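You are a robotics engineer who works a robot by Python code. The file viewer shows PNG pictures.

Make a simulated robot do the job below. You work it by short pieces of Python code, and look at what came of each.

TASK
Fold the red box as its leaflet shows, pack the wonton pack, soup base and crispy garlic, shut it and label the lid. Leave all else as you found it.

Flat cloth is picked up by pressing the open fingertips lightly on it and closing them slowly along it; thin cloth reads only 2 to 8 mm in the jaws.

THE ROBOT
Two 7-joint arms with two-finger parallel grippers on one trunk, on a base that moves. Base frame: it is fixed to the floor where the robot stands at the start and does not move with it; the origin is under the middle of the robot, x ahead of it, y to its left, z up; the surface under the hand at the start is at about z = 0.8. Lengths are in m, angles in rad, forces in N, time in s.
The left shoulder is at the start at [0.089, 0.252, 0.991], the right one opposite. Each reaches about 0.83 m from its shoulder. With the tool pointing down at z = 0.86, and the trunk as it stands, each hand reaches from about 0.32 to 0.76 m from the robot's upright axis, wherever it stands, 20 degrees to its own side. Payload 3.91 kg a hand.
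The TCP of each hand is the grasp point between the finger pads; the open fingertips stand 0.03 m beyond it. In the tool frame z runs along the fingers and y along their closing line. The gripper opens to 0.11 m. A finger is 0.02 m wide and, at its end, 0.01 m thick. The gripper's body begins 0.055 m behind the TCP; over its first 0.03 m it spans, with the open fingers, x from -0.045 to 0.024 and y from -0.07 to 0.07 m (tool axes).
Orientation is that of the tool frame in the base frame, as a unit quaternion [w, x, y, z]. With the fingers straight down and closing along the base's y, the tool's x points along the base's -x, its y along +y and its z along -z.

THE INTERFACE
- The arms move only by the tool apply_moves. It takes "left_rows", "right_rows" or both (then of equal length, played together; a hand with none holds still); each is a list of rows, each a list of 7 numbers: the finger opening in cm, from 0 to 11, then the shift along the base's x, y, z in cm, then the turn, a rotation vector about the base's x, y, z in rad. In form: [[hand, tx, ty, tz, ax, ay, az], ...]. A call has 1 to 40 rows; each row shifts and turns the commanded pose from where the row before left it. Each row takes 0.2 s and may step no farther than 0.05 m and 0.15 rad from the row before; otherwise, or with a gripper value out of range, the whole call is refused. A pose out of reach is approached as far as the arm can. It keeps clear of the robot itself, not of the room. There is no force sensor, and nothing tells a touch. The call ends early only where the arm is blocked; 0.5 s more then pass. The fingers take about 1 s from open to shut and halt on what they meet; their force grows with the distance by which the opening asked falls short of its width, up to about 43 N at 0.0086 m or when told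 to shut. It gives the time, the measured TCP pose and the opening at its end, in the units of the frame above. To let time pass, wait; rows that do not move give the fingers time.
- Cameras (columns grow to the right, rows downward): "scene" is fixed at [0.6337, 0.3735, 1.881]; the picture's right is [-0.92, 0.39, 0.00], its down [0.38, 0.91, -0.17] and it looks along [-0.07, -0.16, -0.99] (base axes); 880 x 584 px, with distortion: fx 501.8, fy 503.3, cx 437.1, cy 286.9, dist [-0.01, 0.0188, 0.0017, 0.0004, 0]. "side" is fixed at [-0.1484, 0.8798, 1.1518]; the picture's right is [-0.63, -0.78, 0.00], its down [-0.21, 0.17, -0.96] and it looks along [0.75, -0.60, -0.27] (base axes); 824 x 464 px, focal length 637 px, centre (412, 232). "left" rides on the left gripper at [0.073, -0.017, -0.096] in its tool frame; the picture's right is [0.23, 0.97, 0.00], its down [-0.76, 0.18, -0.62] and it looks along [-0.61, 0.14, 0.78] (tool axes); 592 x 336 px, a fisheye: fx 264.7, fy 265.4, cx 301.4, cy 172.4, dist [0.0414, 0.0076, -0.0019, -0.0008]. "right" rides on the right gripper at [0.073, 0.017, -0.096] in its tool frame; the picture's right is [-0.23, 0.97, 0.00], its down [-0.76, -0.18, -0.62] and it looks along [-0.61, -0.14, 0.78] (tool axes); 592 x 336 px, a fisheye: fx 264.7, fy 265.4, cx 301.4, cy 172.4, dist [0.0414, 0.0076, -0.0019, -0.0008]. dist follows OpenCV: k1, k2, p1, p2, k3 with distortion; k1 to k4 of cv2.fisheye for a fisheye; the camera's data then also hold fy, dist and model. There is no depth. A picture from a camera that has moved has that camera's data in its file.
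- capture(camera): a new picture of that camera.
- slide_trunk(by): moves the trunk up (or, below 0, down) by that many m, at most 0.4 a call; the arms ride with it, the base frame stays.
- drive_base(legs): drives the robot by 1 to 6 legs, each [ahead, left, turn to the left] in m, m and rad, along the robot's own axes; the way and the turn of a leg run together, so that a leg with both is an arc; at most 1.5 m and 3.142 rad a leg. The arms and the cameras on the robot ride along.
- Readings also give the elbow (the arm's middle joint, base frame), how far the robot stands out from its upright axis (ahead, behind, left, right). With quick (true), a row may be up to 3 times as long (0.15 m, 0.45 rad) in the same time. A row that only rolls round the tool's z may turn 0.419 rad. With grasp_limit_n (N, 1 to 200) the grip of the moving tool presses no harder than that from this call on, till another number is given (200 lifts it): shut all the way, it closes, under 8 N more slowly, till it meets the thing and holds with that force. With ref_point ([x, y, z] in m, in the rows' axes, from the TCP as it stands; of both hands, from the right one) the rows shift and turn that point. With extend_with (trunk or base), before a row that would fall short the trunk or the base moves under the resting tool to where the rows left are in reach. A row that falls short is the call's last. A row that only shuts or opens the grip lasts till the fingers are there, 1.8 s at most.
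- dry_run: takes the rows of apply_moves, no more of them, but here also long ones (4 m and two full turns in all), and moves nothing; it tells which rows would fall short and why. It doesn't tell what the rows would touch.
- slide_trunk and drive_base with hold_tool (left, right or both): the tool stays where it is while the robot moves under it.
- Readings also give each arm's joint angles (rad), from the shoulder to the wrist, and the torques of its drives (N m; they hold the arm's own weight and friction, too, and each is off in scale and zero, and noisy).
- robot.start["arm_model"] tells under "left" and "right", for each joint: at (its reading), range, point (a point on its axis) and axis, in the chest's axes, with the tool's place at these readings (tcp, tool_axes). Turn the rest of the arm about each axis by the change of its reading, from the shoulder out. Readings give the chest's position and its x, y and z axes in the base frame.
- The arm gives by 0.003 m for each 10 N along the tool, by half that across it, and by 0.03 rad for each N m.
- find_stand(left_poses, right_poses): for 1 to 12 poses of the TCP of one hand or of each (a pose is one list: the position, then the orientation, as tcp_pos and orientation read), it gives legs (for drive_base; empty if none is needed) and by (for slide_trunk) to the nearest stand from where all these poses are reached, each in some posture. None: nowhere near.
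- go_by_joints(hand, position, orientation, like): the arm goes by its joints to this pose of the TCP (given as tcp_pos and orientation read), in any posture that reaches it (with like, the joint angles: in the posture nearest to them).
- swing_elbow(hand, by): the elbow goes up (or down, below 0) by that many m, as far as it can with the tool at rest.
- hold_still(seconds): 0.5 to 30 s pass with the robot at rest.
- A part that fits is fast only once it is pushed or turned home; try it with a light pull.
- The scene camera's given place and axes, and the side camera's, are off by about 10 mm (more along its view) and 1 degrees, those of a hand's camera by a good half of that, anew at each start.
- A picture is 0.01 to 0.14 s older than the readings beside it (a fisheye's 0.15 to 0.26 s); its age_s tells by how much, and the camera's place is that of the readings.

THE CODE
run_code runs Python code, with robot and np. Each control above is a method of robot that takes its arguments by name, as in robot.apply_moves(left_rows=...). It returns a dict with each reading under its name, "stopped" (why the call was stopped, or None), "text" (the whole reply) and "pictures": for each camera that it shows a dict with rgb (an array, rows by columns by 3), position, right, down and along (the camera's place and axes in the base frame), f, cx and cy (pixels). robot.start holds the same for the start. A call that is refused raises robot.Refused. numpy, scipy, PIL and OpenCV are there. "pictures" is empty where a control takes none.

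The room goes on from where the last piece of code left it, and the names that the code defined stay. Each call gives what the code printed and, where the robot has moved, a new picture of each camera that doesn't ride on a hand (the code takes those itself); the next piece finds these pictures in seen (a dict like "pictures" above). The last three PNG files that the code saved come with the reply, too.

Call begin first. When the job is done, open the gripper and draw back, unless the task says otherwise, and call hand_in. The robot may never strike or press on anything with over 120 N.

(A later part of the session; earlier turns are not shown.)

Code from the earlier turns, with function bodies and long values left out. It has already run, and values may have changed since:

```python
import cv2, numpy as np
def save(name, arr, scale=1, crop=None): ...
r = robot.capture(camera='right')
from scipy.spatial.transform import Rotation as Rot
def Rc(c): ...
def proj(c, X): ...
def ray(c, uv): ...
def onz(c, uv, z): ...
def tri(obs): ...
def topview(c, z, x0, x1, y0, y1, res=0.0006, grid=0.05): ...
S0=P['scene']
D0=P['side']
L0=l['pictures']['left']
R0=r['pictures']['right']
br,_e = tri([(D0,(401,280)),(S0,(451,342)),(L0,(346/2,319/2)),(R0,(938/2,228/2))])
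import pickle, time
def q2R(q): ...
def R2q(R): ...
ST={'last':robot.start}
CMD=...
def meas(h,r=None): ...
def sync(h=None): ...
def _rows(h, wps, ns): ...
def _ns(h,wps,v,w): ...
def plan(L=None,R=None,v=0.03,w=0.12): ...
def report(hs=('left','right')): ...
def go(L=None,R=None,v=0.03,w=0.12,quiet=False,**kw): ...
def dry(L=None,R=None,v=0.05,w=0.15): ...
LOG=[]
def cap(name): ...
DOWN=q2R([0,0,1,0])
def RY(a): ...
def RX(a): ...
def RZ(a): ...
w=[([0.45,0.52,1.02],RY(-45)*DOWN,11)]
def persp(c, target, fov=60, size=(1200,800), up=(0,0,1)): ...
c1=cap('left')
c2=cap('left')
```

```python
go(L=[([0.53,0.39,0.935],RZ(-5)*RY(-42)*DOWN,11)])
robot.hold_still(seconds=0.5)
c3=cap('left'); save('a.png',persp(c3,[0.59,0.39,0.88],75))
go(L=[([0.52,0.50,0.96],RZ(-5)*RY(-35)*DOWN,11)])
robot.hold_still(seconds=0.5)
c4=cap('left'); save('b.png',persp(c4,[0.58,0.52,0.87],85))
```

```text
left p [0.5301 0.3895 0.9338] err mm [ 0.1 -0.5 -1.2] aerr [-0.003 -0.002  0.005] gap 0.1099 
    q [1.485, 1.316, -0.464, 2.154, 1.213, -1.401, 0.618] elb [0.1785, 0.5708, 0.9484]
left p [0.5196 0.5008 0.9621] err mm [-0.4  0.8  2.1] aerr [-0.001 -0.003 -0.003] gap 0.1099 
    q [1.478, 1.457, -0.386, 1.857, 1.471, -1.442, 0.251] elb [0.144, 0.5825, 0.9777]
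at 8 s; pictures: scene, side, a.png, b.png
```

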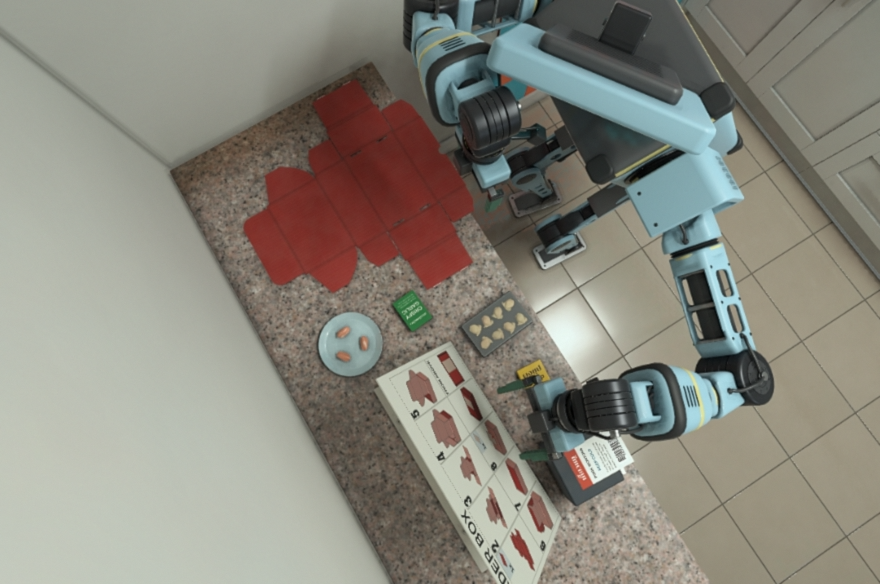

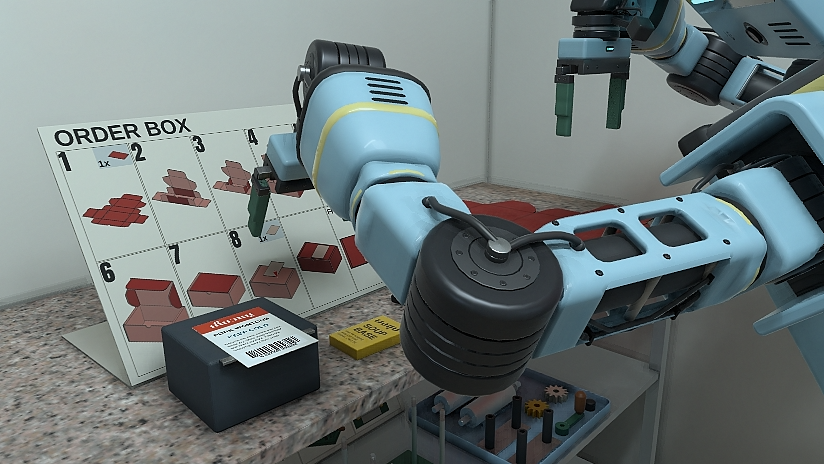

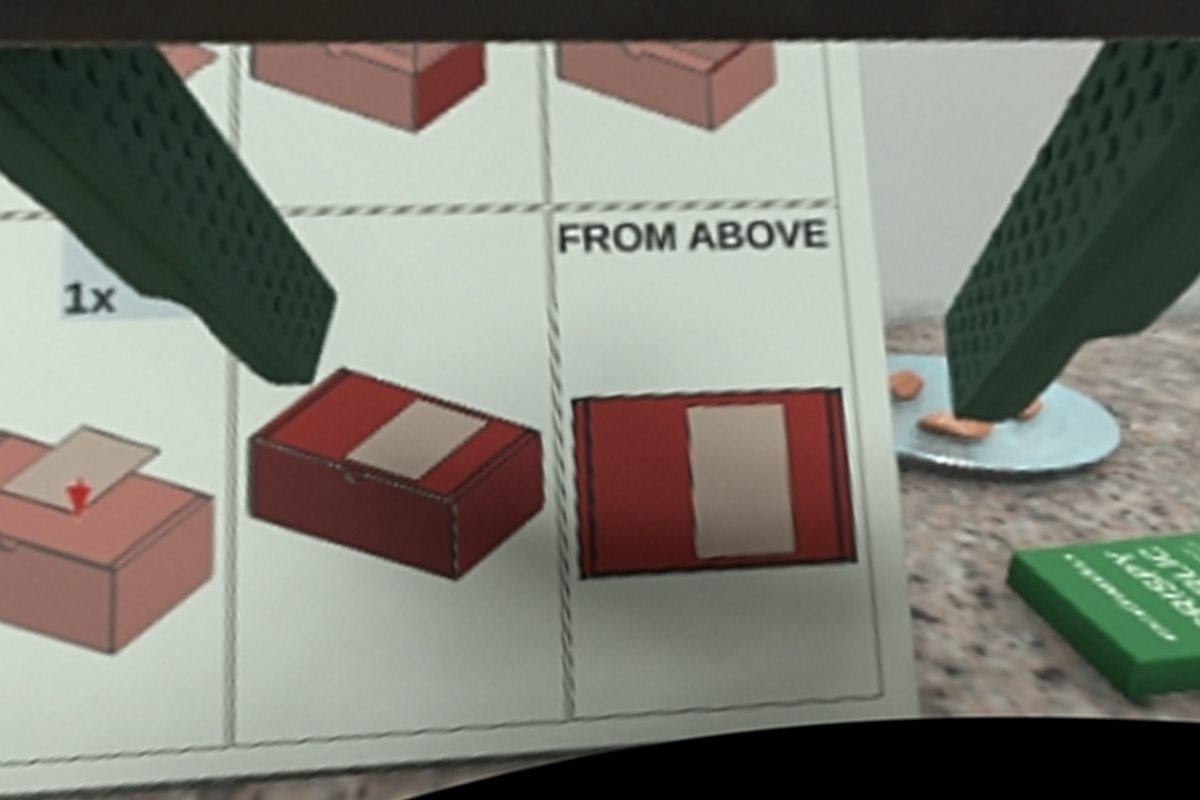

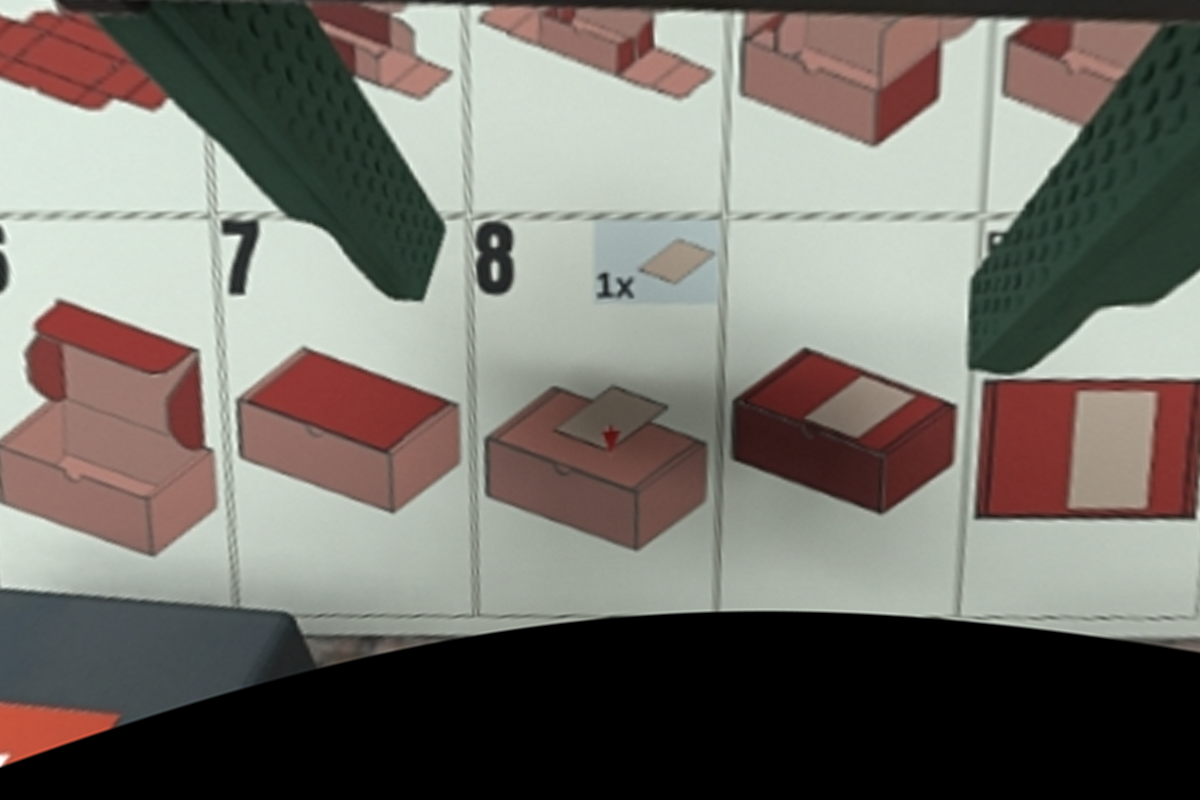

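```python
pts=np.float32([[573,397],[842,387],[858,562],[581,579]])
Hh=cv2.getPerspectiveTransform(pts,np.float32([[0,0],[1,0],[1,1],[0,1]]))
print(cv2.perspectiveTransform(np.float32([[[686,406],[783,403],[795,551],[697,557]]]),Hh))
CAL=[]
def shot(h):
    ST['last']=robot.hold_still(seconds=0.5); c=cap(h); CAL.append(c); return c
go(L=[([0.46,0.48,1.02],RY(-20)*DOWN,11)],quiet=True)
go(R=[([0.50,-0.02,1.02],DOWN,11)])
shot('right')
for p,R in [([0.50,0.33,0.98],RY(-10)*DOWN),([0.52,0.22,0.92],RZ(-25)*RY(-15)*DOWN),([0.55,0.25,1.0],RZ(20)*RY(-25)*DOWN),([0.50,0.25,0.90],RZ(-50)*RY(-30)*DOWN),([0.48,0.34,1.02],RZ(-30)*RY(-20)*DOWN)]:
    go(L=[(p,R,11)]); shot('left')
save('a.png',np.vstack([np.hstack([c['rgb'] for c in CAL[i:i+2]]) for i in (0,2,4)]))
```

```text
[[[0.4081525  0.07568392]
  [0.7701685  0.08019365]
  [0.7703183  0.918536  ]
  [0.41308472 0.9195368 ]]]
right p [ 0.4981 -0.02    1.0189] err mm [-1.9  0.  -1.1] aerr [ 0.    -0.002  0.   ] gap 0.1099 
    q [2.583, 0.222, -1.412, 1.452, -1.22, 1.841, -1.833] elb [0.3964, -0.2957, 1.1174]
left p [0.5004 0.3301 0.9819] err mm [0.4 0.1 1.9] aerr [-0.    -0.002  0.004] gap 0.1099 
    q [2.253, 1.035, -1.086, 1.892, 1.63, -1.951, 0.857] elb [0.2822, 0.5229, 1.0181]
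left p [0.5199 0.2207 0.9195] err mm [-0.1  0.7 -0.5] aerr [-0.001  0.001 -0.001] gap 0.1099 
    q [2.208, 0.876, -1.215, 1.977, 1.555, -1.691, 0.651] elb [0.3244, 0.4905, 0.9975]
left p [0.5507 0.2502 1.0009] err mm [0.7 0.2 0.9] aerr [0.004 0.001 0.002] gap 0.1099 
    q [2.505, 0.808, -1.382, 1.873, 1.452, -1.826, 1.358] elb [0.325, 0.4695, 1.0672]
left p [0.4985 0.251  0.8995] err mm [-1.5  1.  -0.5] aerr [-0.    -0.005  0.003] gap 0.1099 
    q [2.169, 1.192, -1.304, 2.133, 1.644, -1.253, 0.086] elb [0.2397, 0.5508, 0.9984]
left p [0.48   0.3383 1.0213] err mm [-0.  -1.7  1.3] aerr [ 0.001  0.001 -0.006] gap 0.1099 
    q [2.405, 1.196, -1.175, 1.95, 1.78, -1.749, 0.288] elb [0.2324, 0.5511, 1.04]
at 23 s; pictures: scene, side, a.png
```

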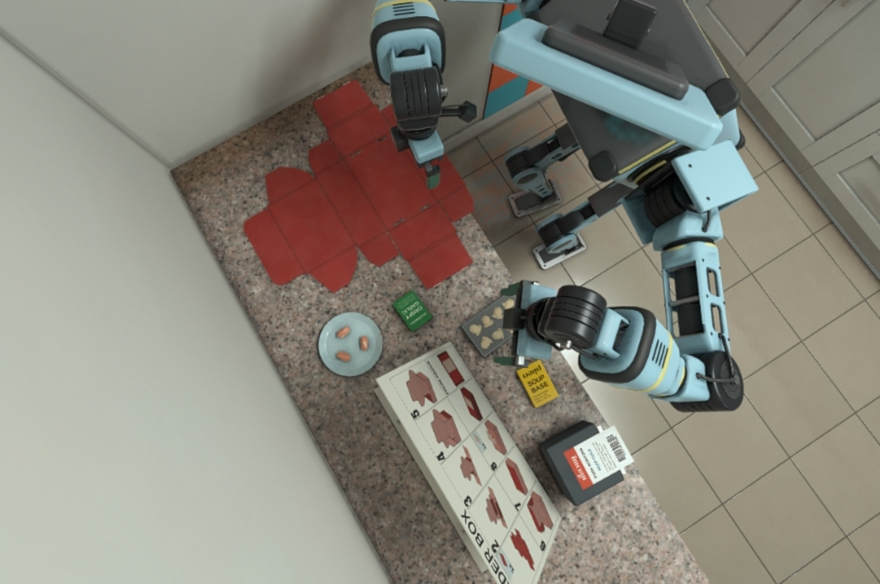

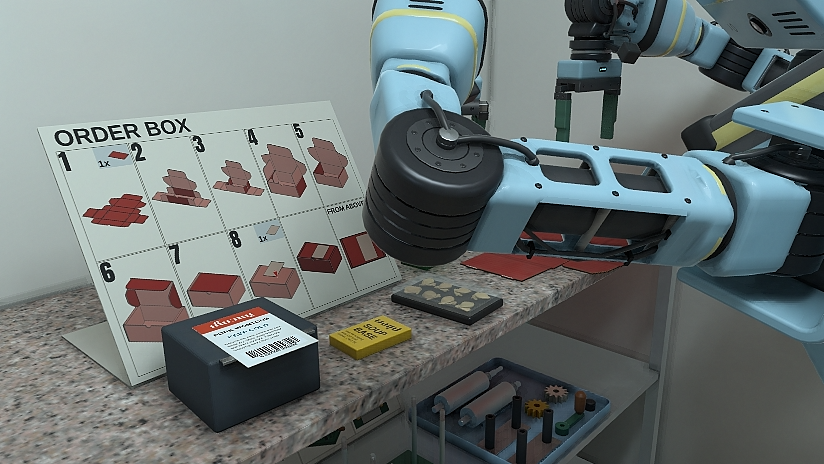

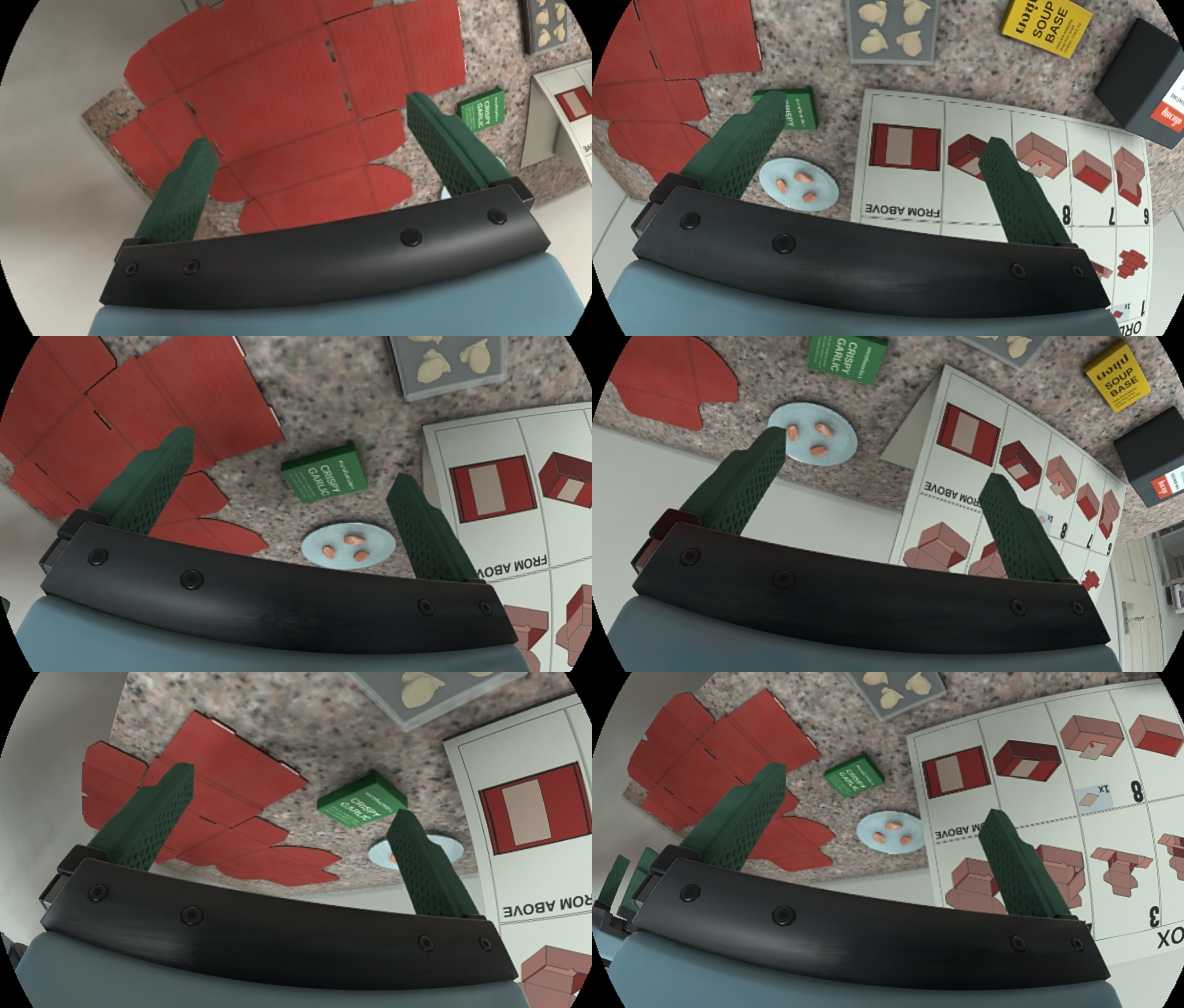

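```python
go(L=[([0.38,0.48,1.05],DOWN,11)]); shot('left')
go(R=[([0.50,0.10,1.0],RZ(20)*RY(-10)*DOWN,11)]); shot('right')
for p,R in [([0.54,0.15,0.92],RZ(30)*RY(-10)*DOWN),([0.60,0.12,0.95],RZ(0)*RY(-10)*DOWN),([0.52,0.20,0.90],RZ(45)*RY(-25)*DOWN),([0.48,0.16,0.93],RZ(-10)*RY(-15)*DOWN)]:
    go(R=[(p,R,11)]); shot('right')
    if ST['last']['right_elbow'][1]<-0.28: print('elbow!'); break
save('a.png',np.vstack([np.hstack([c['rgb'] for c in CAL[i:i+2]]) for i in range(6,len(CAL)-1,2)]))
```

```text
left p [0.408  0.4407 1.0384] err mm [ 28.  -39.3 -11.6] aerr [-0.026 -0.094 -0.138] gap 0.1099 
    q [2.944, 1.365, -1.684, 1.876, 1.908, -2.012, 0.45] elb [0.1582, 0.572, 1.0648]
right p [0.4978 0.0994 0.998 ] err mm [-2.2 -0.6 -2. ] aerr [-0.005  0.005 -0.002] gap 0.1099 
    q [2.539, -0.059, -1.426, 1.309, -1.415, 1.691, -2.089] elb [0.3984, -0.2027, 1.1187]
right p [0.5334 0.1427 0.9325] err mm [-6.6 -7.3 12.5] aerr [-0.     0.005 -0.027] gap 0.1099 
    q [2.349, -0.197, -1.372, 1.112, -1.634, 1.669, -2.327] elb [0.4014, -0.1583, 1.0503]
right p [0.5333 0.142  0.9331] err mm [-66.7  22.  -16.9] aerr [0.004 0.003 0.489] gap 0.1099 
    q [2.351, -0.195, -1.372, 1.11, -1.635, 1.669, -2.32] elb [0.4014, -0.1583, 1.0503]
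right p [0.4511 0.2214 0.8827] err mm [-68.9  21.4 -17.3] aerr [-0.094 -0.087  0.474] gap 0.1099 
    q [2.217, -0.227, -1.426, 1.428, -1.829, 1.382, -2.768] elb [0.4047, -0.1487, 1.0134]
right p [0.448  0.2169 0.8872] err mm [-32.   56.9 -42.8] aerr [-0.036 -0.175  1.334] gap 0.1099 
    q [2.22, -0.236, -1.4, 1.44, -1.847, 1.445, -2.648] elb [0.4048, -0.1485, 1.0124]
at 34 s; pictures: scene, side, a.png
```

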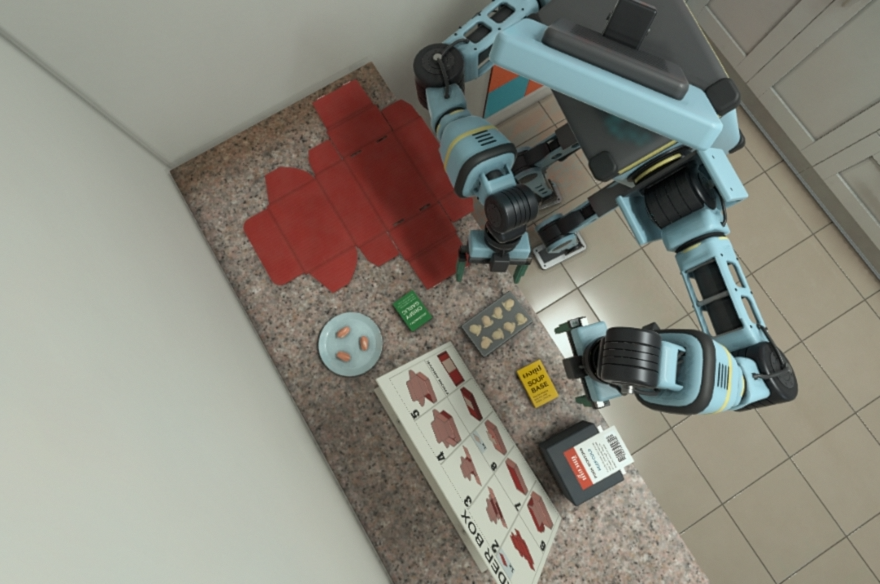

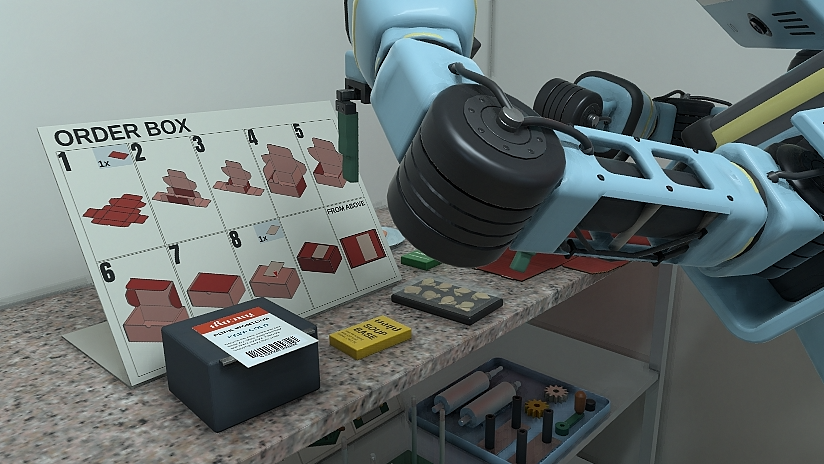

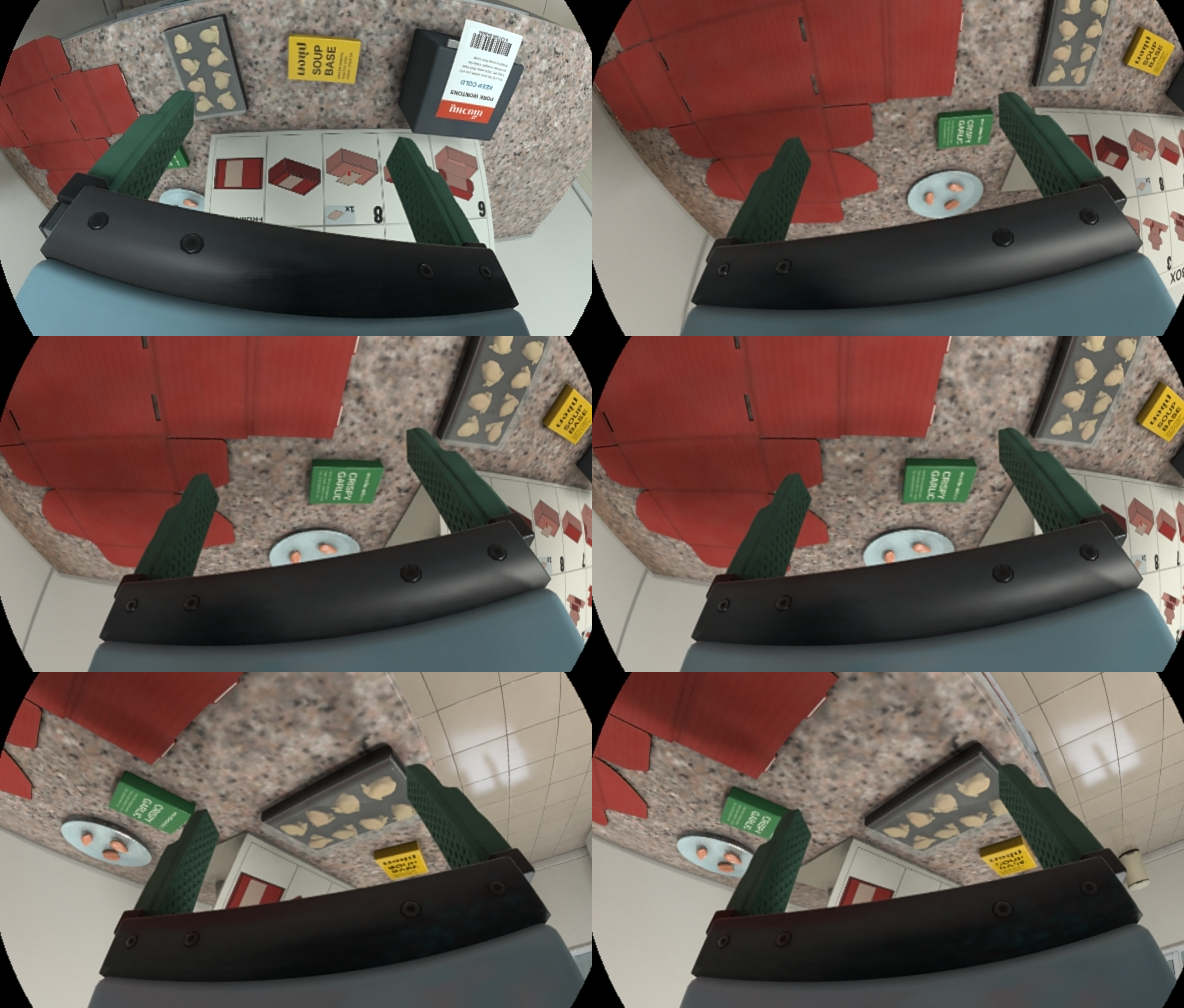

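```python
sync()
r=robot.apply_moves(right_rows=[[11,0,0,2,0,0,0]]*3); ST['last']=r
print(r['text']); print(r.keys())
sync()
r=dry(R=[([0.48,0.16,0.93],RZ(-10)*RY(-15)*DOWN,11)]); print(r.keys())
r=dry(L=[([0.38,0.48,1.05],DOWN,11)])
```

```text
time: 34.0
left_tcp_pos: [0.4083, 0.441, 1.0387]
left_orientation: [0.048, 0.072, 0.996, -0.013]
left_finger_gap: 0.1099
left_joint angles: [2.944, 1.363, -1.682, 1.874, 1.906, -2.012, 0.449]
left_joint torques: [8.14, -8.9, 6.82, -2.07, -0.08, 0.04, 0.01]
left_elbow: [0.1633, 0.5698, 1.064]
right_tcp_pos: [0.4478, 0.2169, 0.887]
right_orientation: [0.19, -0.545, 0.815, 0.063]
right_finger_gap: 0.1099
right_joint angles: [2.22, -0.236, -1.401, 1.44, -1.847, 1.445, -2.648]
right_joint torques: [22.44, 0.26, 10.3, 0.5, -0.22, -0.22, 0.32]
right_elbow: [0.4048, -0.1485, 1.0124]
right hand out of reach, approached as far as the arm can: row 1 (row 1: the arm would meet the robot's body; short by 0.02 m and 0.0 rad)
right joints allow a turn about the tool's z of: [1.571, 0.0]
trunk travel left (down, up): [-0.258, 0.256]
robot x, y, heading: [0.0014, 0.0026, 0.004]
stands out: [0.518, 0.321, 0.638, 0.318]
chest position: [0.0709, -0.0008, 1.0107]
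chest axes: [[0.8111, 0.0, -0.5849], [0.0, 1.0, 0.0], [0.5849, 0.0, 0.8111]]
dict_keys(['stopped', 'text', 'time', 'left_tcp_pos', 'left_orientation', 'left_finger_gap', 'left_joint angles', 'left_joint torques', 'left_elbow', 'right_tcp_pos', 'right_orientation', 'right_finger_gap', 'right_joint angles', 'right_joint torques', 'right_elbow', 'right hand out of reach, approached as far as the arm can', "right joints allow a turn about the tool's z of", 'trunk travel left (down, up)', 'robot x, y, heading', 'stands out', 'chest position', 'chest axes', 'pictures'])
right hand would fall short: row 2, 3, 4, 5, 6, 7, 8, 9 (row 2: the arm would meet the robot's body; short by 0.009 m and 0.157 rad; the last pose is in reach with the trunk moved by 0.1 m; with extend_with the robot looks for a place from which the rows are in reach)
dict_keys(['stopped', 'text', 'right hand would fall short', 'pictures'])
left hand would fall short: row 1, 2 (row 1: joint 1, 6 at its end (1 is at the shoulder); short by 0.024 m and 0.087 rad; another posture of the arm reaches the last pose; with extend_with the robot looks for a place from which the rows are in reach)
at 34 s; pictures: scene, side
```

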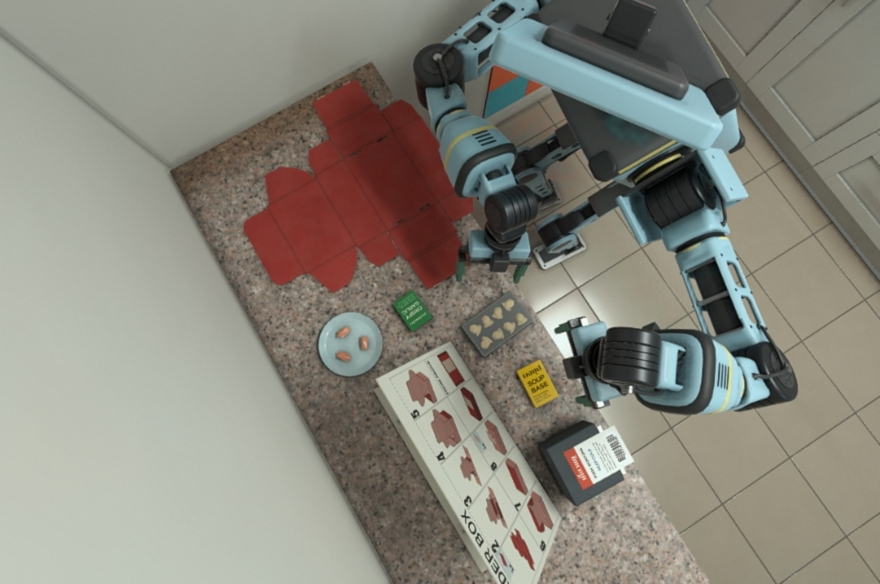

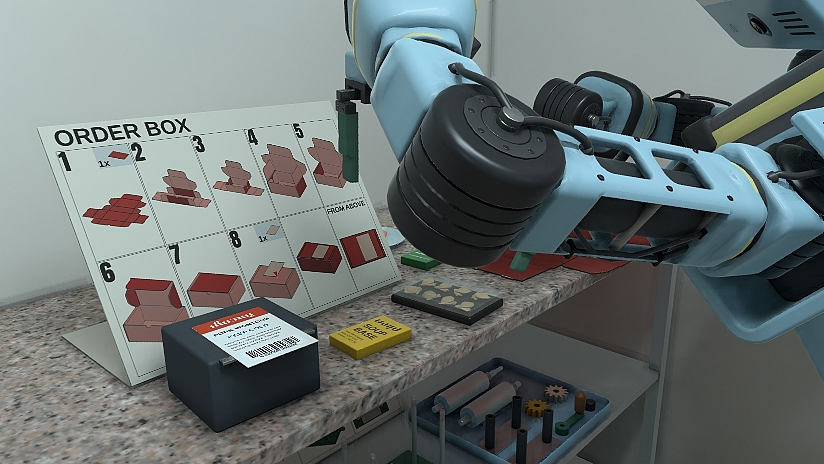

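```python
class Short(Exception): pass
def go(L=None,R=None,v=0.03,w=0.12,quiet=False,check=True,**kw):
    rows=plan(L,R,v,w); n=len(next(iter(rows.values())))
    for i in range(0,n,40):
        if check:
            d=robot.dry_run(**{h+'_rows':rows[h][i:i+40] for h in rows})
            if 'every row is in reach' not in d['text']: raise Short('DRY(chunk %d of %d rows): '%(i,n)+d['text'])
        r=robot.apply_moves(**{h+'_rows':rows[h][i:i+40] for h in rows},**kw); ST['last']=r
        for h in rows:
            for row in rows[h][i:i+40]:
                CMD[h]['p']=CMD[h]['p']+np.array(row[1:4])/100; CMD[h]['R']=Rot.from_rotvec(row[4:7])*CMD[h]['R']; CMD[h]['g']=row[0]
        bad=[k for k in r if 'out of reach' in k]
        if r['stopped'] or bad:
            report(list(rows))
            for h in rows: sync(h)
            raise Short(str(r['stopped'])+' '+str([(k,r[k]) for k in bad]))
    if not quiet: report(list(rows))
    return True
# check the camera pose vs tool pose
for c in CAL[:3]+CAL[7:9]:
    h=c['name']; p,R=meas(h,c['st'])
    print(h,np.round(R.inv().apply(c['position']-p),4),np.round(R.inv().apply(c['along']),4),np.round(R.inv().apply(c['right']),4))
L0=dict(L0,name='left',st=robot.start); R0=dict(R0,name='right',st=robot.start); S0=dict(S0,name='scene'); D0=dict(D0,name='side')
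IM=[S0,D0,L0,R0]+CAL+[c3,c4]
# gripper masks
def gmask(name):
    m=np.full((336,592),255,np.uint8)
    if name=='left':
        cv2.fillPoly(m,[np.int32([[30,336],[30,215],[55,172],[85,165],[120,110],[180,82],[200,88],[200,135],[158,198],[400,232],[380,170],[392,130],[415,132],[455,175],[505,250],[540,336]])],0)
    else:
        cv2.fillPoly(m,[np.int32([[60,336],[105,240],[135,230],[160,170],[195,132],[215,132],[225,165],[200,235],[440,193],[400,135],[402,88],[425,88],[465,115],[500,168],[540,185],[592,300],[592,336]])],0)
    yy,xx=np.mgrid[:336,:592]; m[np.hypot(xx-301,yy-172)>285]=0
    return m
GM={h:gmask(h) for h in('left','right')}
X0,X1,Y0,Y1,RES=0.3,0.95,-0.4,0.9,0.001
def rect(c,z=0.8):
    xs=np.arange(X1,X0,-RES); ys=np.arange(Y1,Y0,-RES); X,Y=np.meshgrid(xs,ys,indexing='ij')
    Pw=np.stack([X,Y,np.full_like(X,z)],-1)
    uv=proj(c,Pw).astype(np.float32)
    im=cv2.remap(c['rgb'],uv[...,0],uv[...,1],cv2.INTER_CUBIC)
    m=GM[c['name']] if c['name'] in GM else np.full(c['rgb'].shape[:2],255,np.uint8)
    m=cv2.remap(m,uv[...,0],uv[...,1],cv2.INTER_NEAREST)
    return im,m,uv,Pw
RE=[rect(c) for c in IM]
sift=cv2.SIFT_create(contrastThreshold=0.02)
KP=[]
for im,m,uv,Pw in RE:
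    g=cv2.GaussianBlur(cv2.cvtColor(im,cv2.COLOR_RGB2GRAY),(0,0),1.2)
    k,d=sift.detectAndCompute(g,cv2.erode(m,np.ones((9,9),np.uint8))); KP.append((np.array([x.pt for x in k]),d))
MT=[]
for i in range(len(IM)):
    for j in range(i+1,len(IM)):
        (a,da),(b,db)=KP[i],KP[j]
        ms=cv2.BFMatcher().knnMatch(da,db,k=2)
        g=[(m.queryIdx,m.trainIdx) for m,n in ms if m.distance<0.8*n.distance and np.linalg.norm(a[m.queryIdx]-b[m.trainIdx])<40]
        if len(g)<12: continue
        g=np.array(g); H,inl=cv2.findHomography(a[g[:,0]],b[g[:,1]],cv2.RANSAC,1.5)
        if H is None or inl.sum()<12: continue
        g=g[inl.ravel()>0]
        def touv(k,pt):
            Pw=np.stack([X1-pt[:,1]*RES,Y1-pt[:,0]*RES,np.full(len(pt),0.8)],-1); return proj(IM[k],Pw)
        MT.append((i,j,touv(i,a[g[:,0]]),touv(j,b[g[:,1]])))
print([(i,j,len(a)) for i,j,a,b in MT])
```

```text
right [ 0.0722  0.0164 -0.0962] [-0.6047 -0.1431  0.7835] [-0.2284  0.9736  0.0015]
left [ 0.0718 -0.0172 -0.096 ] [-0.606   0.142   0.7826] [ 2.273e-01  9.739e-01 -6.000e-04]
left [ 0.0729 -0.017  -0.0962] [-0.6063  0.1417  0.7825] [ 2.272e-01  9.738e-01 -4.000e-04]
right [ 0.0711  0.0166 -0.096 ] [-0.6067 -0.1406  0.7825] [-0.2279  0.9737 -0.0017]
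right [ 0.0749  0.0164 -0.0952] [-0.6061 -0.1426  0.7825] [-0.2268  0.974   0.0019]
[(0, 1, 147), (0, 2, 309), (0, 3, 227), (0, 4, 151), (0, 5, 164), (0, 6, 132), (0, 7, 244), (0, 8, 132), (0, 9, 222), (0, 10, 279), (0, 11, 329), (0, 12, 290), (0, 13, 298), (0, 14, 181), (0, 15, 217), (0, 16, 96), (0, 17, 63), (1, 2, 218), (1, 3, 74), (1, 4, 25), (1, 5, 58), (1, 6, 21), (1, 7, 35), (1, 8, 27), (1, 9, 52), (1, 10, 189), (1, 11, 51), (1, 12, 45), (1, 13, 46), (1, 14, 28), (1, 15, 40), (1, 17, 12), (2, 3, 203), (2, 4, 17), (2, 5, 161), (2, 6, 34), (2, 7, 110), (2, 8, 71), (2, 9, 81), (2, 10, 602), (2, 11, 132), (2, 12, 100), (2, 13, 115), (2, 14, 44), (2, 15, 57), (2, 16, 13), (2, 17, 12), (3, 4, 93), (3, 5, 110), (3, 6, 118), (3, 7, 124), (3, 8, 117), (3, 9, 161), (3, 10, 192), (3, 11, 302), (3, 12, 231), (3, 13, 238), (3, 14, 157), (3, 15, 167), (3, 16, 82), (3, 17, 47), (4, 5, 111), (4, 6, 97), (4, 7, 68), (4, 8, 48), (4, 9, 124), (4, 10, 36), (4, 11, 188), (4, 12, 182), (4, 13, 178), (4, 14, 101), (4, 15, 121), (4, 16, 23), (4, 17, 15), (5, 6, 119), (5, 7, 198), (5, 8, 78), (5, 9, 174), (5, 10, 176), (5, 11, 201), (5, 12, 191), (5, 13, 212), (5, 14, 87), (5, 15, 94), (5, 16, 43), (6, 7, 133), (6, 8, 108), (6, 9, 177), (6, 10, 38), (6, 11, 166), (6, 12, 171), (6, 13, 162), (6, 14, 126), (6, 15, 145), (6, 16, 104), (6, 17, 52), (7, 8, 53), (7, 9, 149), (7, 10, 130), (7, 11, 250), (7, 12, 240), (7, 13, 251), (7, 14, 109), (7, 15, 103), (7, 16, 107), (7, 17, 60), (8, 9, 175), (8, 10, 67), (8, 11, 117), (8, 12, 117), (8, 13, 105), (8, 14, 86), (8, 15, 111), (8, 16, 101), (8, 17, 46), (9, 10, 111), (9, 11, 229), (9, 12, 192), (9, 13, 211), (9, 14, 165), (9, 15, 191), (9, 16, 118), (9, 17, 88), (10, 11, 142), (10, 12, 118), (10, 13, 119), (10, 14, 50), (10, 15, 54), (10, 16, 26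), (10, 17, 14), (11, 12, 483), (11, 13, 485), (11, 14, 234), (11, 15, 271), (11, 16, 106), (11, 17, 64), (12, 13, 677), (12, 14, 227), (12, 15, 246), (12, 16, 123), (12, 17, 63), (13, 14, 231), (13, 15, 236), (13, 16, 118), (13, 17, 65), (14, 15, 425), (14, 16, 80), (14, 17, 41), (15, 16, 107), (15, 17, 65), (16, 17, 91)]
at 34 s; pictures: none, as the robot has not moved
```

```python
from scipy.optimize import least_squares
def adj(c,d):
    # d: 3 shift + 3 rot in camera axes
    c=dict(c); M=Rc(c)
    U,_,Vt=np.linalg.svd(M); M=U@Vt
    c['position']=c['position']+d[:3]@M
    M2=Rot.from_rotvec(d[3:6]).as_matrix().T@M
    c['right'],c['down'],c['along']=M2
    return c
names=['scene','side','left','right']
rng=np.random.default_rng(0)
MS=[]
for i,j,a,b in MT:
    k=rng.permutation(len(a))[:40]; MS.append((i,j,a[k],b[k]))
RAYS=[(i,j,ray(IM[i],a)@Rc(IM[i]).T,ray(IM[j],b)@Rc(IM[j]).T) for i,j,a,b in MS]
def cams(x):
    out=[]
    for n,c in enumerate(IM):
        k=names.index(c['name']); cc=adj(c,x[6*k:6*k+6])
        if k>=2: cc=adj(cc,x[25+6*n:31+6*n])
        out.append(cc)
    return out
def res(x):
    cs=cams(x); z=x[24]; r=[]
    for i,j,a,b in RAYS:
        ci,cj=cs[i],cs[j]
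        da=a@Rc(ci); db=b@Rc(cj)
        ta=(z-ci['position'][2])/da[:,2]; tb=(z-cj['position'][2])/db[:,2]
        e=(ci['position']+da*ta[:,None]-cj['position']-db*tb[:,None])[:,:2]
        s=np.sqrt((ta/ci['f']/np.abs(da[:,2]))**2+(tb/cj['f']/np.abs(db[:,2]))**2)*0.5
        e=e/s[:,None]; n=np.linalg.norm(e,axis=1,keepdims=True)
        r.append((e/np.sqrt(1+(n/1.5)**2)).ravel()*0.5)
    pr=np.array([0.012]*3+[0.02]*3); 
    r.append(x[:6]/pr); r.append(x[6:12]/pr); r.append(x[12:18]/(pr*0.55)); r.append(x[18:24]/(pr*0.55))
    r.append((x[25:].reshape(-1,6)/np.array([0.001]*3+[0.002]*3)).ravel())
    return np.concatenate(r)
x0=np.zeros(25+6*len(IM)); x0[24]=0.8
t=time.time(); sol=least_squares(res,x0,x_scale=0.01,max_nfev=25); print(time.time()-t, sol.cost, len(sol.fun))
xs=sol.x; cov=np.linalg.inv(sol.jac.T@sol.jac); sd=np.sqrt(np.diag(cov))
for k,n in enumerate(names): print(n,np.round(xs[6*k:6*k+6]*1000,1),np.round(sd[6*k:6*k+6]*1000,1))
print('z',xs[24],sd[24]); print(np.round(xs[25:].reshape(-1,6)*1000,1))
CORR={n:xs[6*k:6*k+6].copy() for k,n in enumerate(names)}; ZT=xs[24]
CS=cams(xs)
```

```text
44.109145641326904 69.27934397503327 11684
scene [-2.3 -2.7 -5.   6.8  6.3 12.3] [5.3 4.3 2.5 3.9 4.8 2.1]
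side [  0.4  -0.2   9.1 -11.    3.5   8.1] [2.5 1.8 2.6 1.2 2.7 1.1]
left [ 1.9  2.8  7.5  1.9  6.9 -1.5] [0.9 1.3 0.9 1.2 1.8 1.3]
right [-3.1  1.6  3.4 -6.7  3.2  9.6] [0.8 1.3 1.1 1.2 1.8 1.5]
z 0.7986316642697672 0.0015387733988892582
[[-0.   0.   0.  -0.   0.   0. ]
 [-0.   0.  -0.   0.   0.  -0. ]
 [ 0.1  0.3  0.9 -0.3  0.3 -0.7]
 [-0.2 -0.   0.5  0.  -0.2 -0.9]
 [ 0.1  0.1 -0.3  0.2  0.8 -0.3]
 [-0.3 -0.4 -0.2  0.5  0.1  1.4]
 [-0.9  0.2  0.6 -0.8 -0.7 -0.1]
 [ 0.6 -0.1  0.1 -0.1 -0.8  0.9]
 [ 0.1 -0.   1.   0.5  0.3  0.3]
 [ 0.  -0.6 -1.3  0.4  0.1  0.1]
 [ 0.8  0.5 -0.7 -0.3  1.  -1.5]
 [ 0.4 -0.1 -0.3 -0.7 -0.4 -0.7]
 [ 0.4  0.5 -0.  -0.3  1.  -0.6]
 [-0.3 -0.4 -0.   0.4 -0.2  1.3]
 [-0.5  0.4  0.2  0.1 -0.6 -0.4]
 [ 0.  -0.4  0.   0.1 -0.2  1.9]
 [-0.3  0.4  0.4 -0.6  0.4 -1. ]
 [-0.1 -0.3 -0.5  0.9 -0.6  0.6]]
at 34 s; pictures: none, as the robot has not moved
```

```python
def fix(c,name):
    c=adj(c,CORR[name]); c['name']=name; return c
def cap(name):
    r=robot.capture(camera=name); c=fix(r['pictures'][name],name)
    c['st']={k:v for k,v in ST['last'].items() if k not in('pictures','text','arm_model')}
    LOG.append(c); return c
def shot(h):
    ST['last']=robot.hold_still(seconds=0.5); return cap(h)
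class Fr:
    def __init__(s,o,ang): s.o=np.array(o,float); s.a=ang; s.R=RZ(ang)
    def w(s,p): p=np.asarray(p,float); return (s.o+s.R.apply(p.reshape(-1,3))).reshape(p.shape)
    def l(s,p): p=np.asarray(p,float); return s.R.inv().apply(p.reshape(-1,3)-s.o).reshape(p.shape)
def fview(c,F,z,x0,x1,y0,y1,res=0.0005,grid=0.02,mask=True):
    xs=np.arange(x1,x0,-res); ys=np.arange(y1,y0,-res)
    X,Y=np.meshgrid(xs,ys,indexing='ij')
    uv=proj(c,F.w(np.stack([X,Y,np.full_like(X,z)],-1))).astype(np.float32)
    im=np.ascontiguousarray(cv2.remap(c['rgb'],uv[...,0],uv[...,1],cv2.INTER_CUBIC))
    if grid:
        ov=im.copy()
        for x in np.arange(np.ceil(x0/grid)*grid,x1,grid):
            r=int(round((x1-x)/res)); cv2.line(ov,(0,r),(im.shape[1],r),(0,255,255),1)
            for o in (im,ov): cv2.putText(o,'%d'%round(x*1000),(2,r-2),0,0.4,(255,255,0),1)
        for y in np.arange(np.ceil(y0/grid)*grid,y1,grid):
            cc=int(round((y1-y)/res)); cv2.line(ov,(cc,0),(cc,im.shape[0]),(0,255,255),1)
            for o in (im,ov): cv2.putText(o,'%d'%round(y*1000),(cc+2,12),0,0.35,(255,255,0),1)
        im=cv2.addWeighted(im,0.8,ov,0.2,0)
    return im
B=Fr([0.553,-0.075,ZT],8.6)
save('a.png',fview(CS[0],B,0.002,-0.18,0.42,-0.32,0.32,0.0005))
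save('b.png',fview(CS[4],B,0.002,-0.18,0.25,-0.32,0.32,0.0005))
save('c.png',fview(CS[12],B,0.002,-0.12,0.25,-0.12,0.32,0.00035))
```

```text
at 34 s; pictures: a.png, b.png, c.png
```

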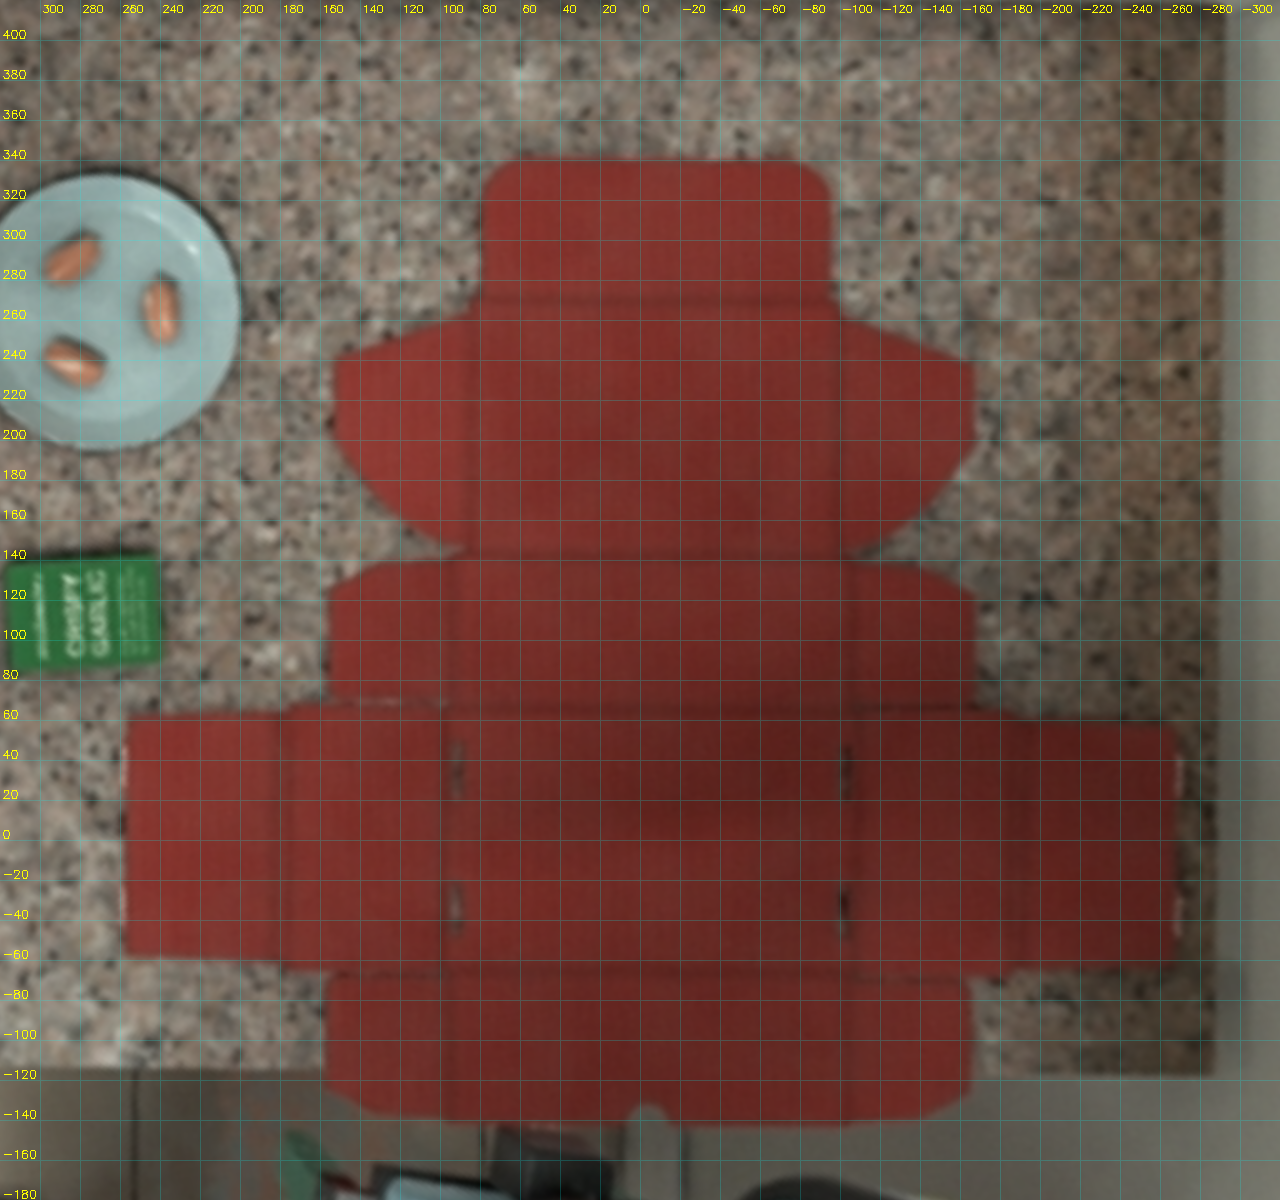

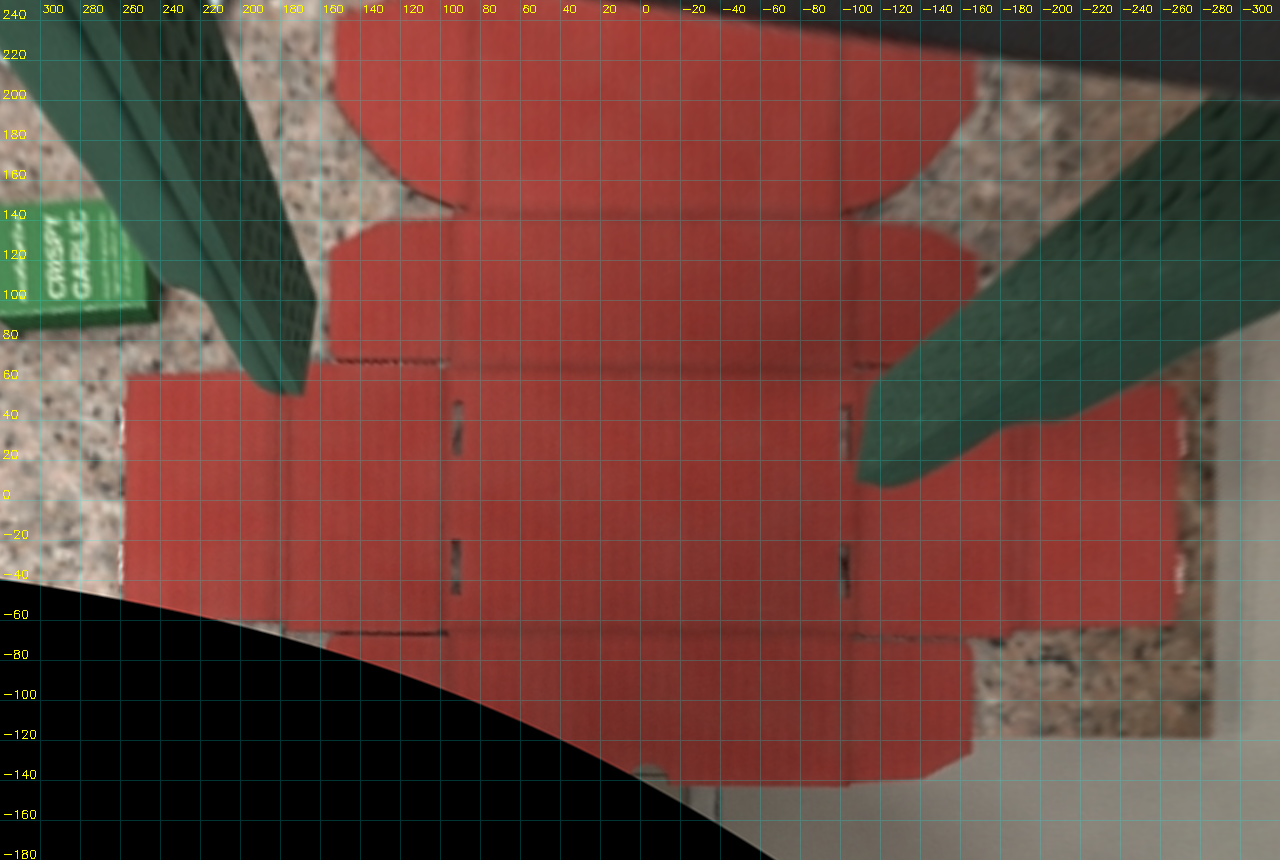

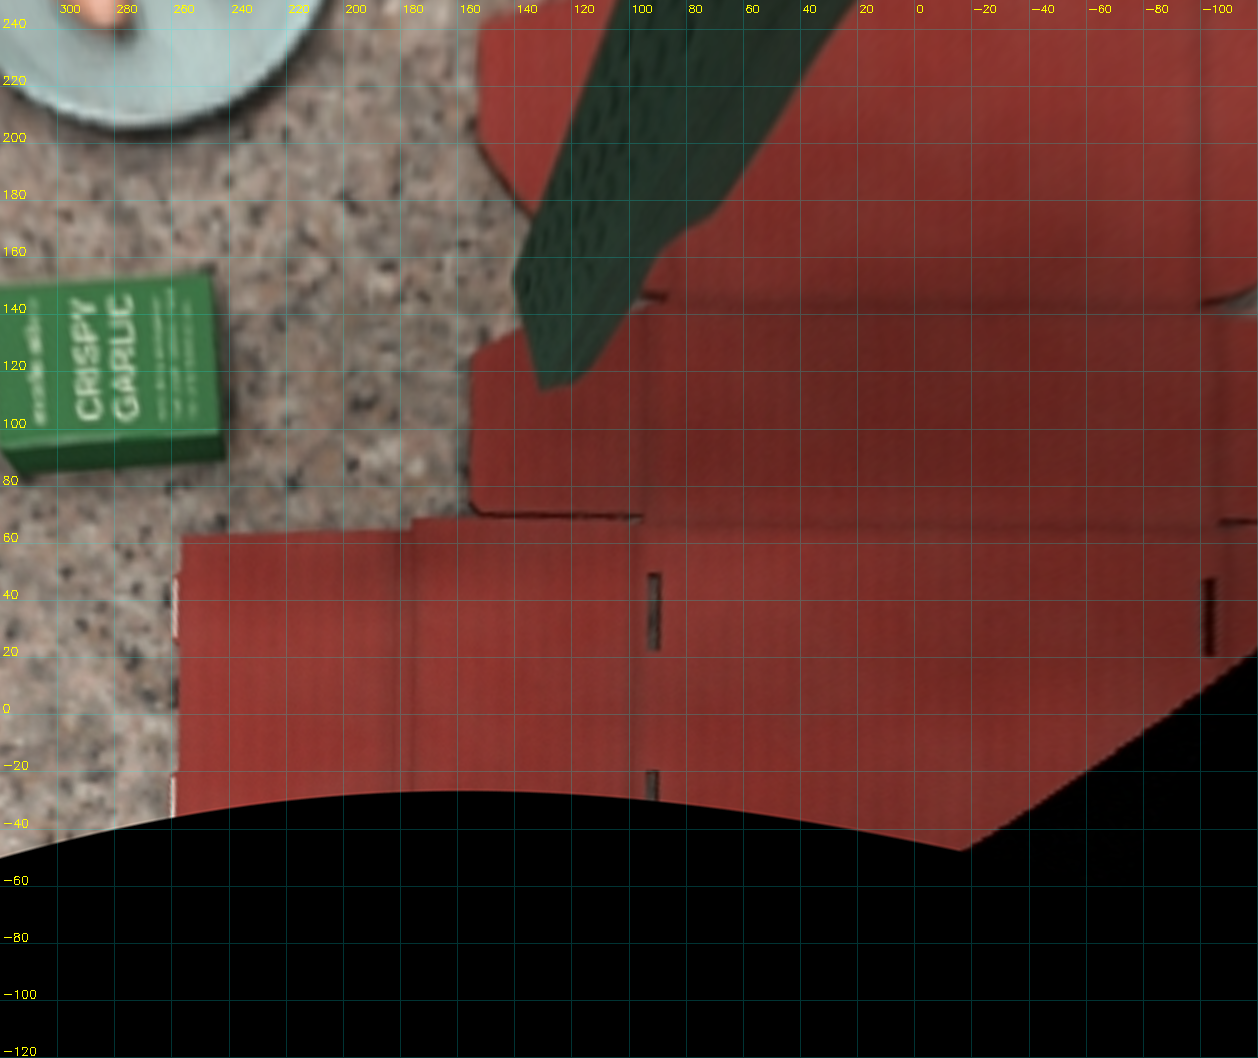

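```python
T=Fr(B.w([0.0005,-0.0055,0]),9.1); B=Fr(T.o,T.a); print(T.o)
AM=robot.start['arm_model']
def chest(r=None):
    r=r or ST['last']; M=np.array(r['chest axes']).T; U,_,Vt=np.linalg.svd(M); return np.array(r['chest position']),U@Vt
_A={h:{k:np.array(AM[h][k],float) for k in('at','range','point','axis','tcp','tool_axes')} for h in AM}
for h in _A:
    _A[h]['axis']/=np.linalg.norm(_A[h]['axis'],axis=1,keepdims=True)
    U,_,Vt=np.linalg.svd(_A[h]['tool_axes'].T); _A[h]['R0']=U@Vt
def _rot(a,t):
    K=np.array([[0,-a[2],a[1]],[a[2],0,-a[0]],[-a[1],a[0],0]]); return np.eye(3)+np.sin(t)*K+(1-np.cos(t))*K@K
def fk(h,q,ch=None):
    A=_A[h]; cp,cR=ch or chest()
    R=cR.copy(); t=cp.copy(); pts=[]; axs=[]
    for i in range(7):
        p=R@A['point'][i]+t; a=R@A['axis'][i]; pts.append(p); axs.append(a)
        Q=_rot(a,q[i]-A['at'][i]); R=Q@R; t=Q@(t-p)+p
    return R@A['tcp']+t, R@A['R0'], np.array(pts), np.array(axs)
def chk():
    r=ST['last']
    for h in('left','right'):
        p,R,pts,_=fk(h,r[h+'_joint angles']); print(h,np.round(p-r[h+'_tcp_pos'],4),np.round(pts[3]-r[h+'_elbow'],4),'elbow T',np.round(T.l(pts[3]),3))
chk()
ST['last']=robot.slide_trunk(by=0.15); print(ST['last']['text']); sync(); chk()
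```

```text
[ 0.55431682 -0.08036339  0.79863166]
left [-0.0007  0.      0.0019] [-0.0023  0.0009 -0.0009] elbow T [-0.285  0.705  0.264]
right [-0.0011 -0.0002  0.0007] [-0.0012  0.0022 -0.0006] elbow T [-0.159 -0.041  0.213]
time: 36.3
left_tcp_pos: [0.4079, 0.4408, 1.1913]
left_orientation: [0.048, 0.071, 0.996, -0.013]
left_finger_gap: 0.1099
left_joint angles: [2.683, 1.299, -1.611, 1.785, 1.873, -2.009, 0.421]
left_joint torques: [9.75, -8.56, 7.28, -2.15, 0.01, -0.06, 0.03]
left_elbow: [0.1576, 0.5643, 1.215]
right_tcp_pos: [0.449, 0.2158, 1.0343]
right_orientation: [0.187, -0.545, 0.815, 0.063]
right_finger_gap: 0.1099
right_joint angles: [2.155, -0.225, -1.504, 1.351, -1.707, 1.323, -2.71]
right_joint torques: [23.54, 1.7, 9.33, -1.2, -0.35, -0.29, 0.28]
right_elbow: [0.3785, -0.1464, 1.185]
trunk travel left (down, up): [-0.408, 0.106]
robot x, y, heading: [0.0014, 0.0026, 0.004]
stands out: [0.518, 0.288, 0.63, 0.318]
chest position: [0.0448, 0.0006, 1.1535]
chest axes: [[0.8981, -0.0001, -0.4398], [0.0, 1.0, -0.0002], [0.4398, 0.0001, 0.8981]]
left [ 0.0004  0.0016 -0.    ] [-0.0005  0.0008  0.0008] elbow T [-0.29   0.7    0.417]
right [-0.0006  0.0013  0.0012] [-0.0009 -0.0016  0.0025] elbow T [-0.185 -0.039  0.389]
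at 36 s; pictures: scene, side
```

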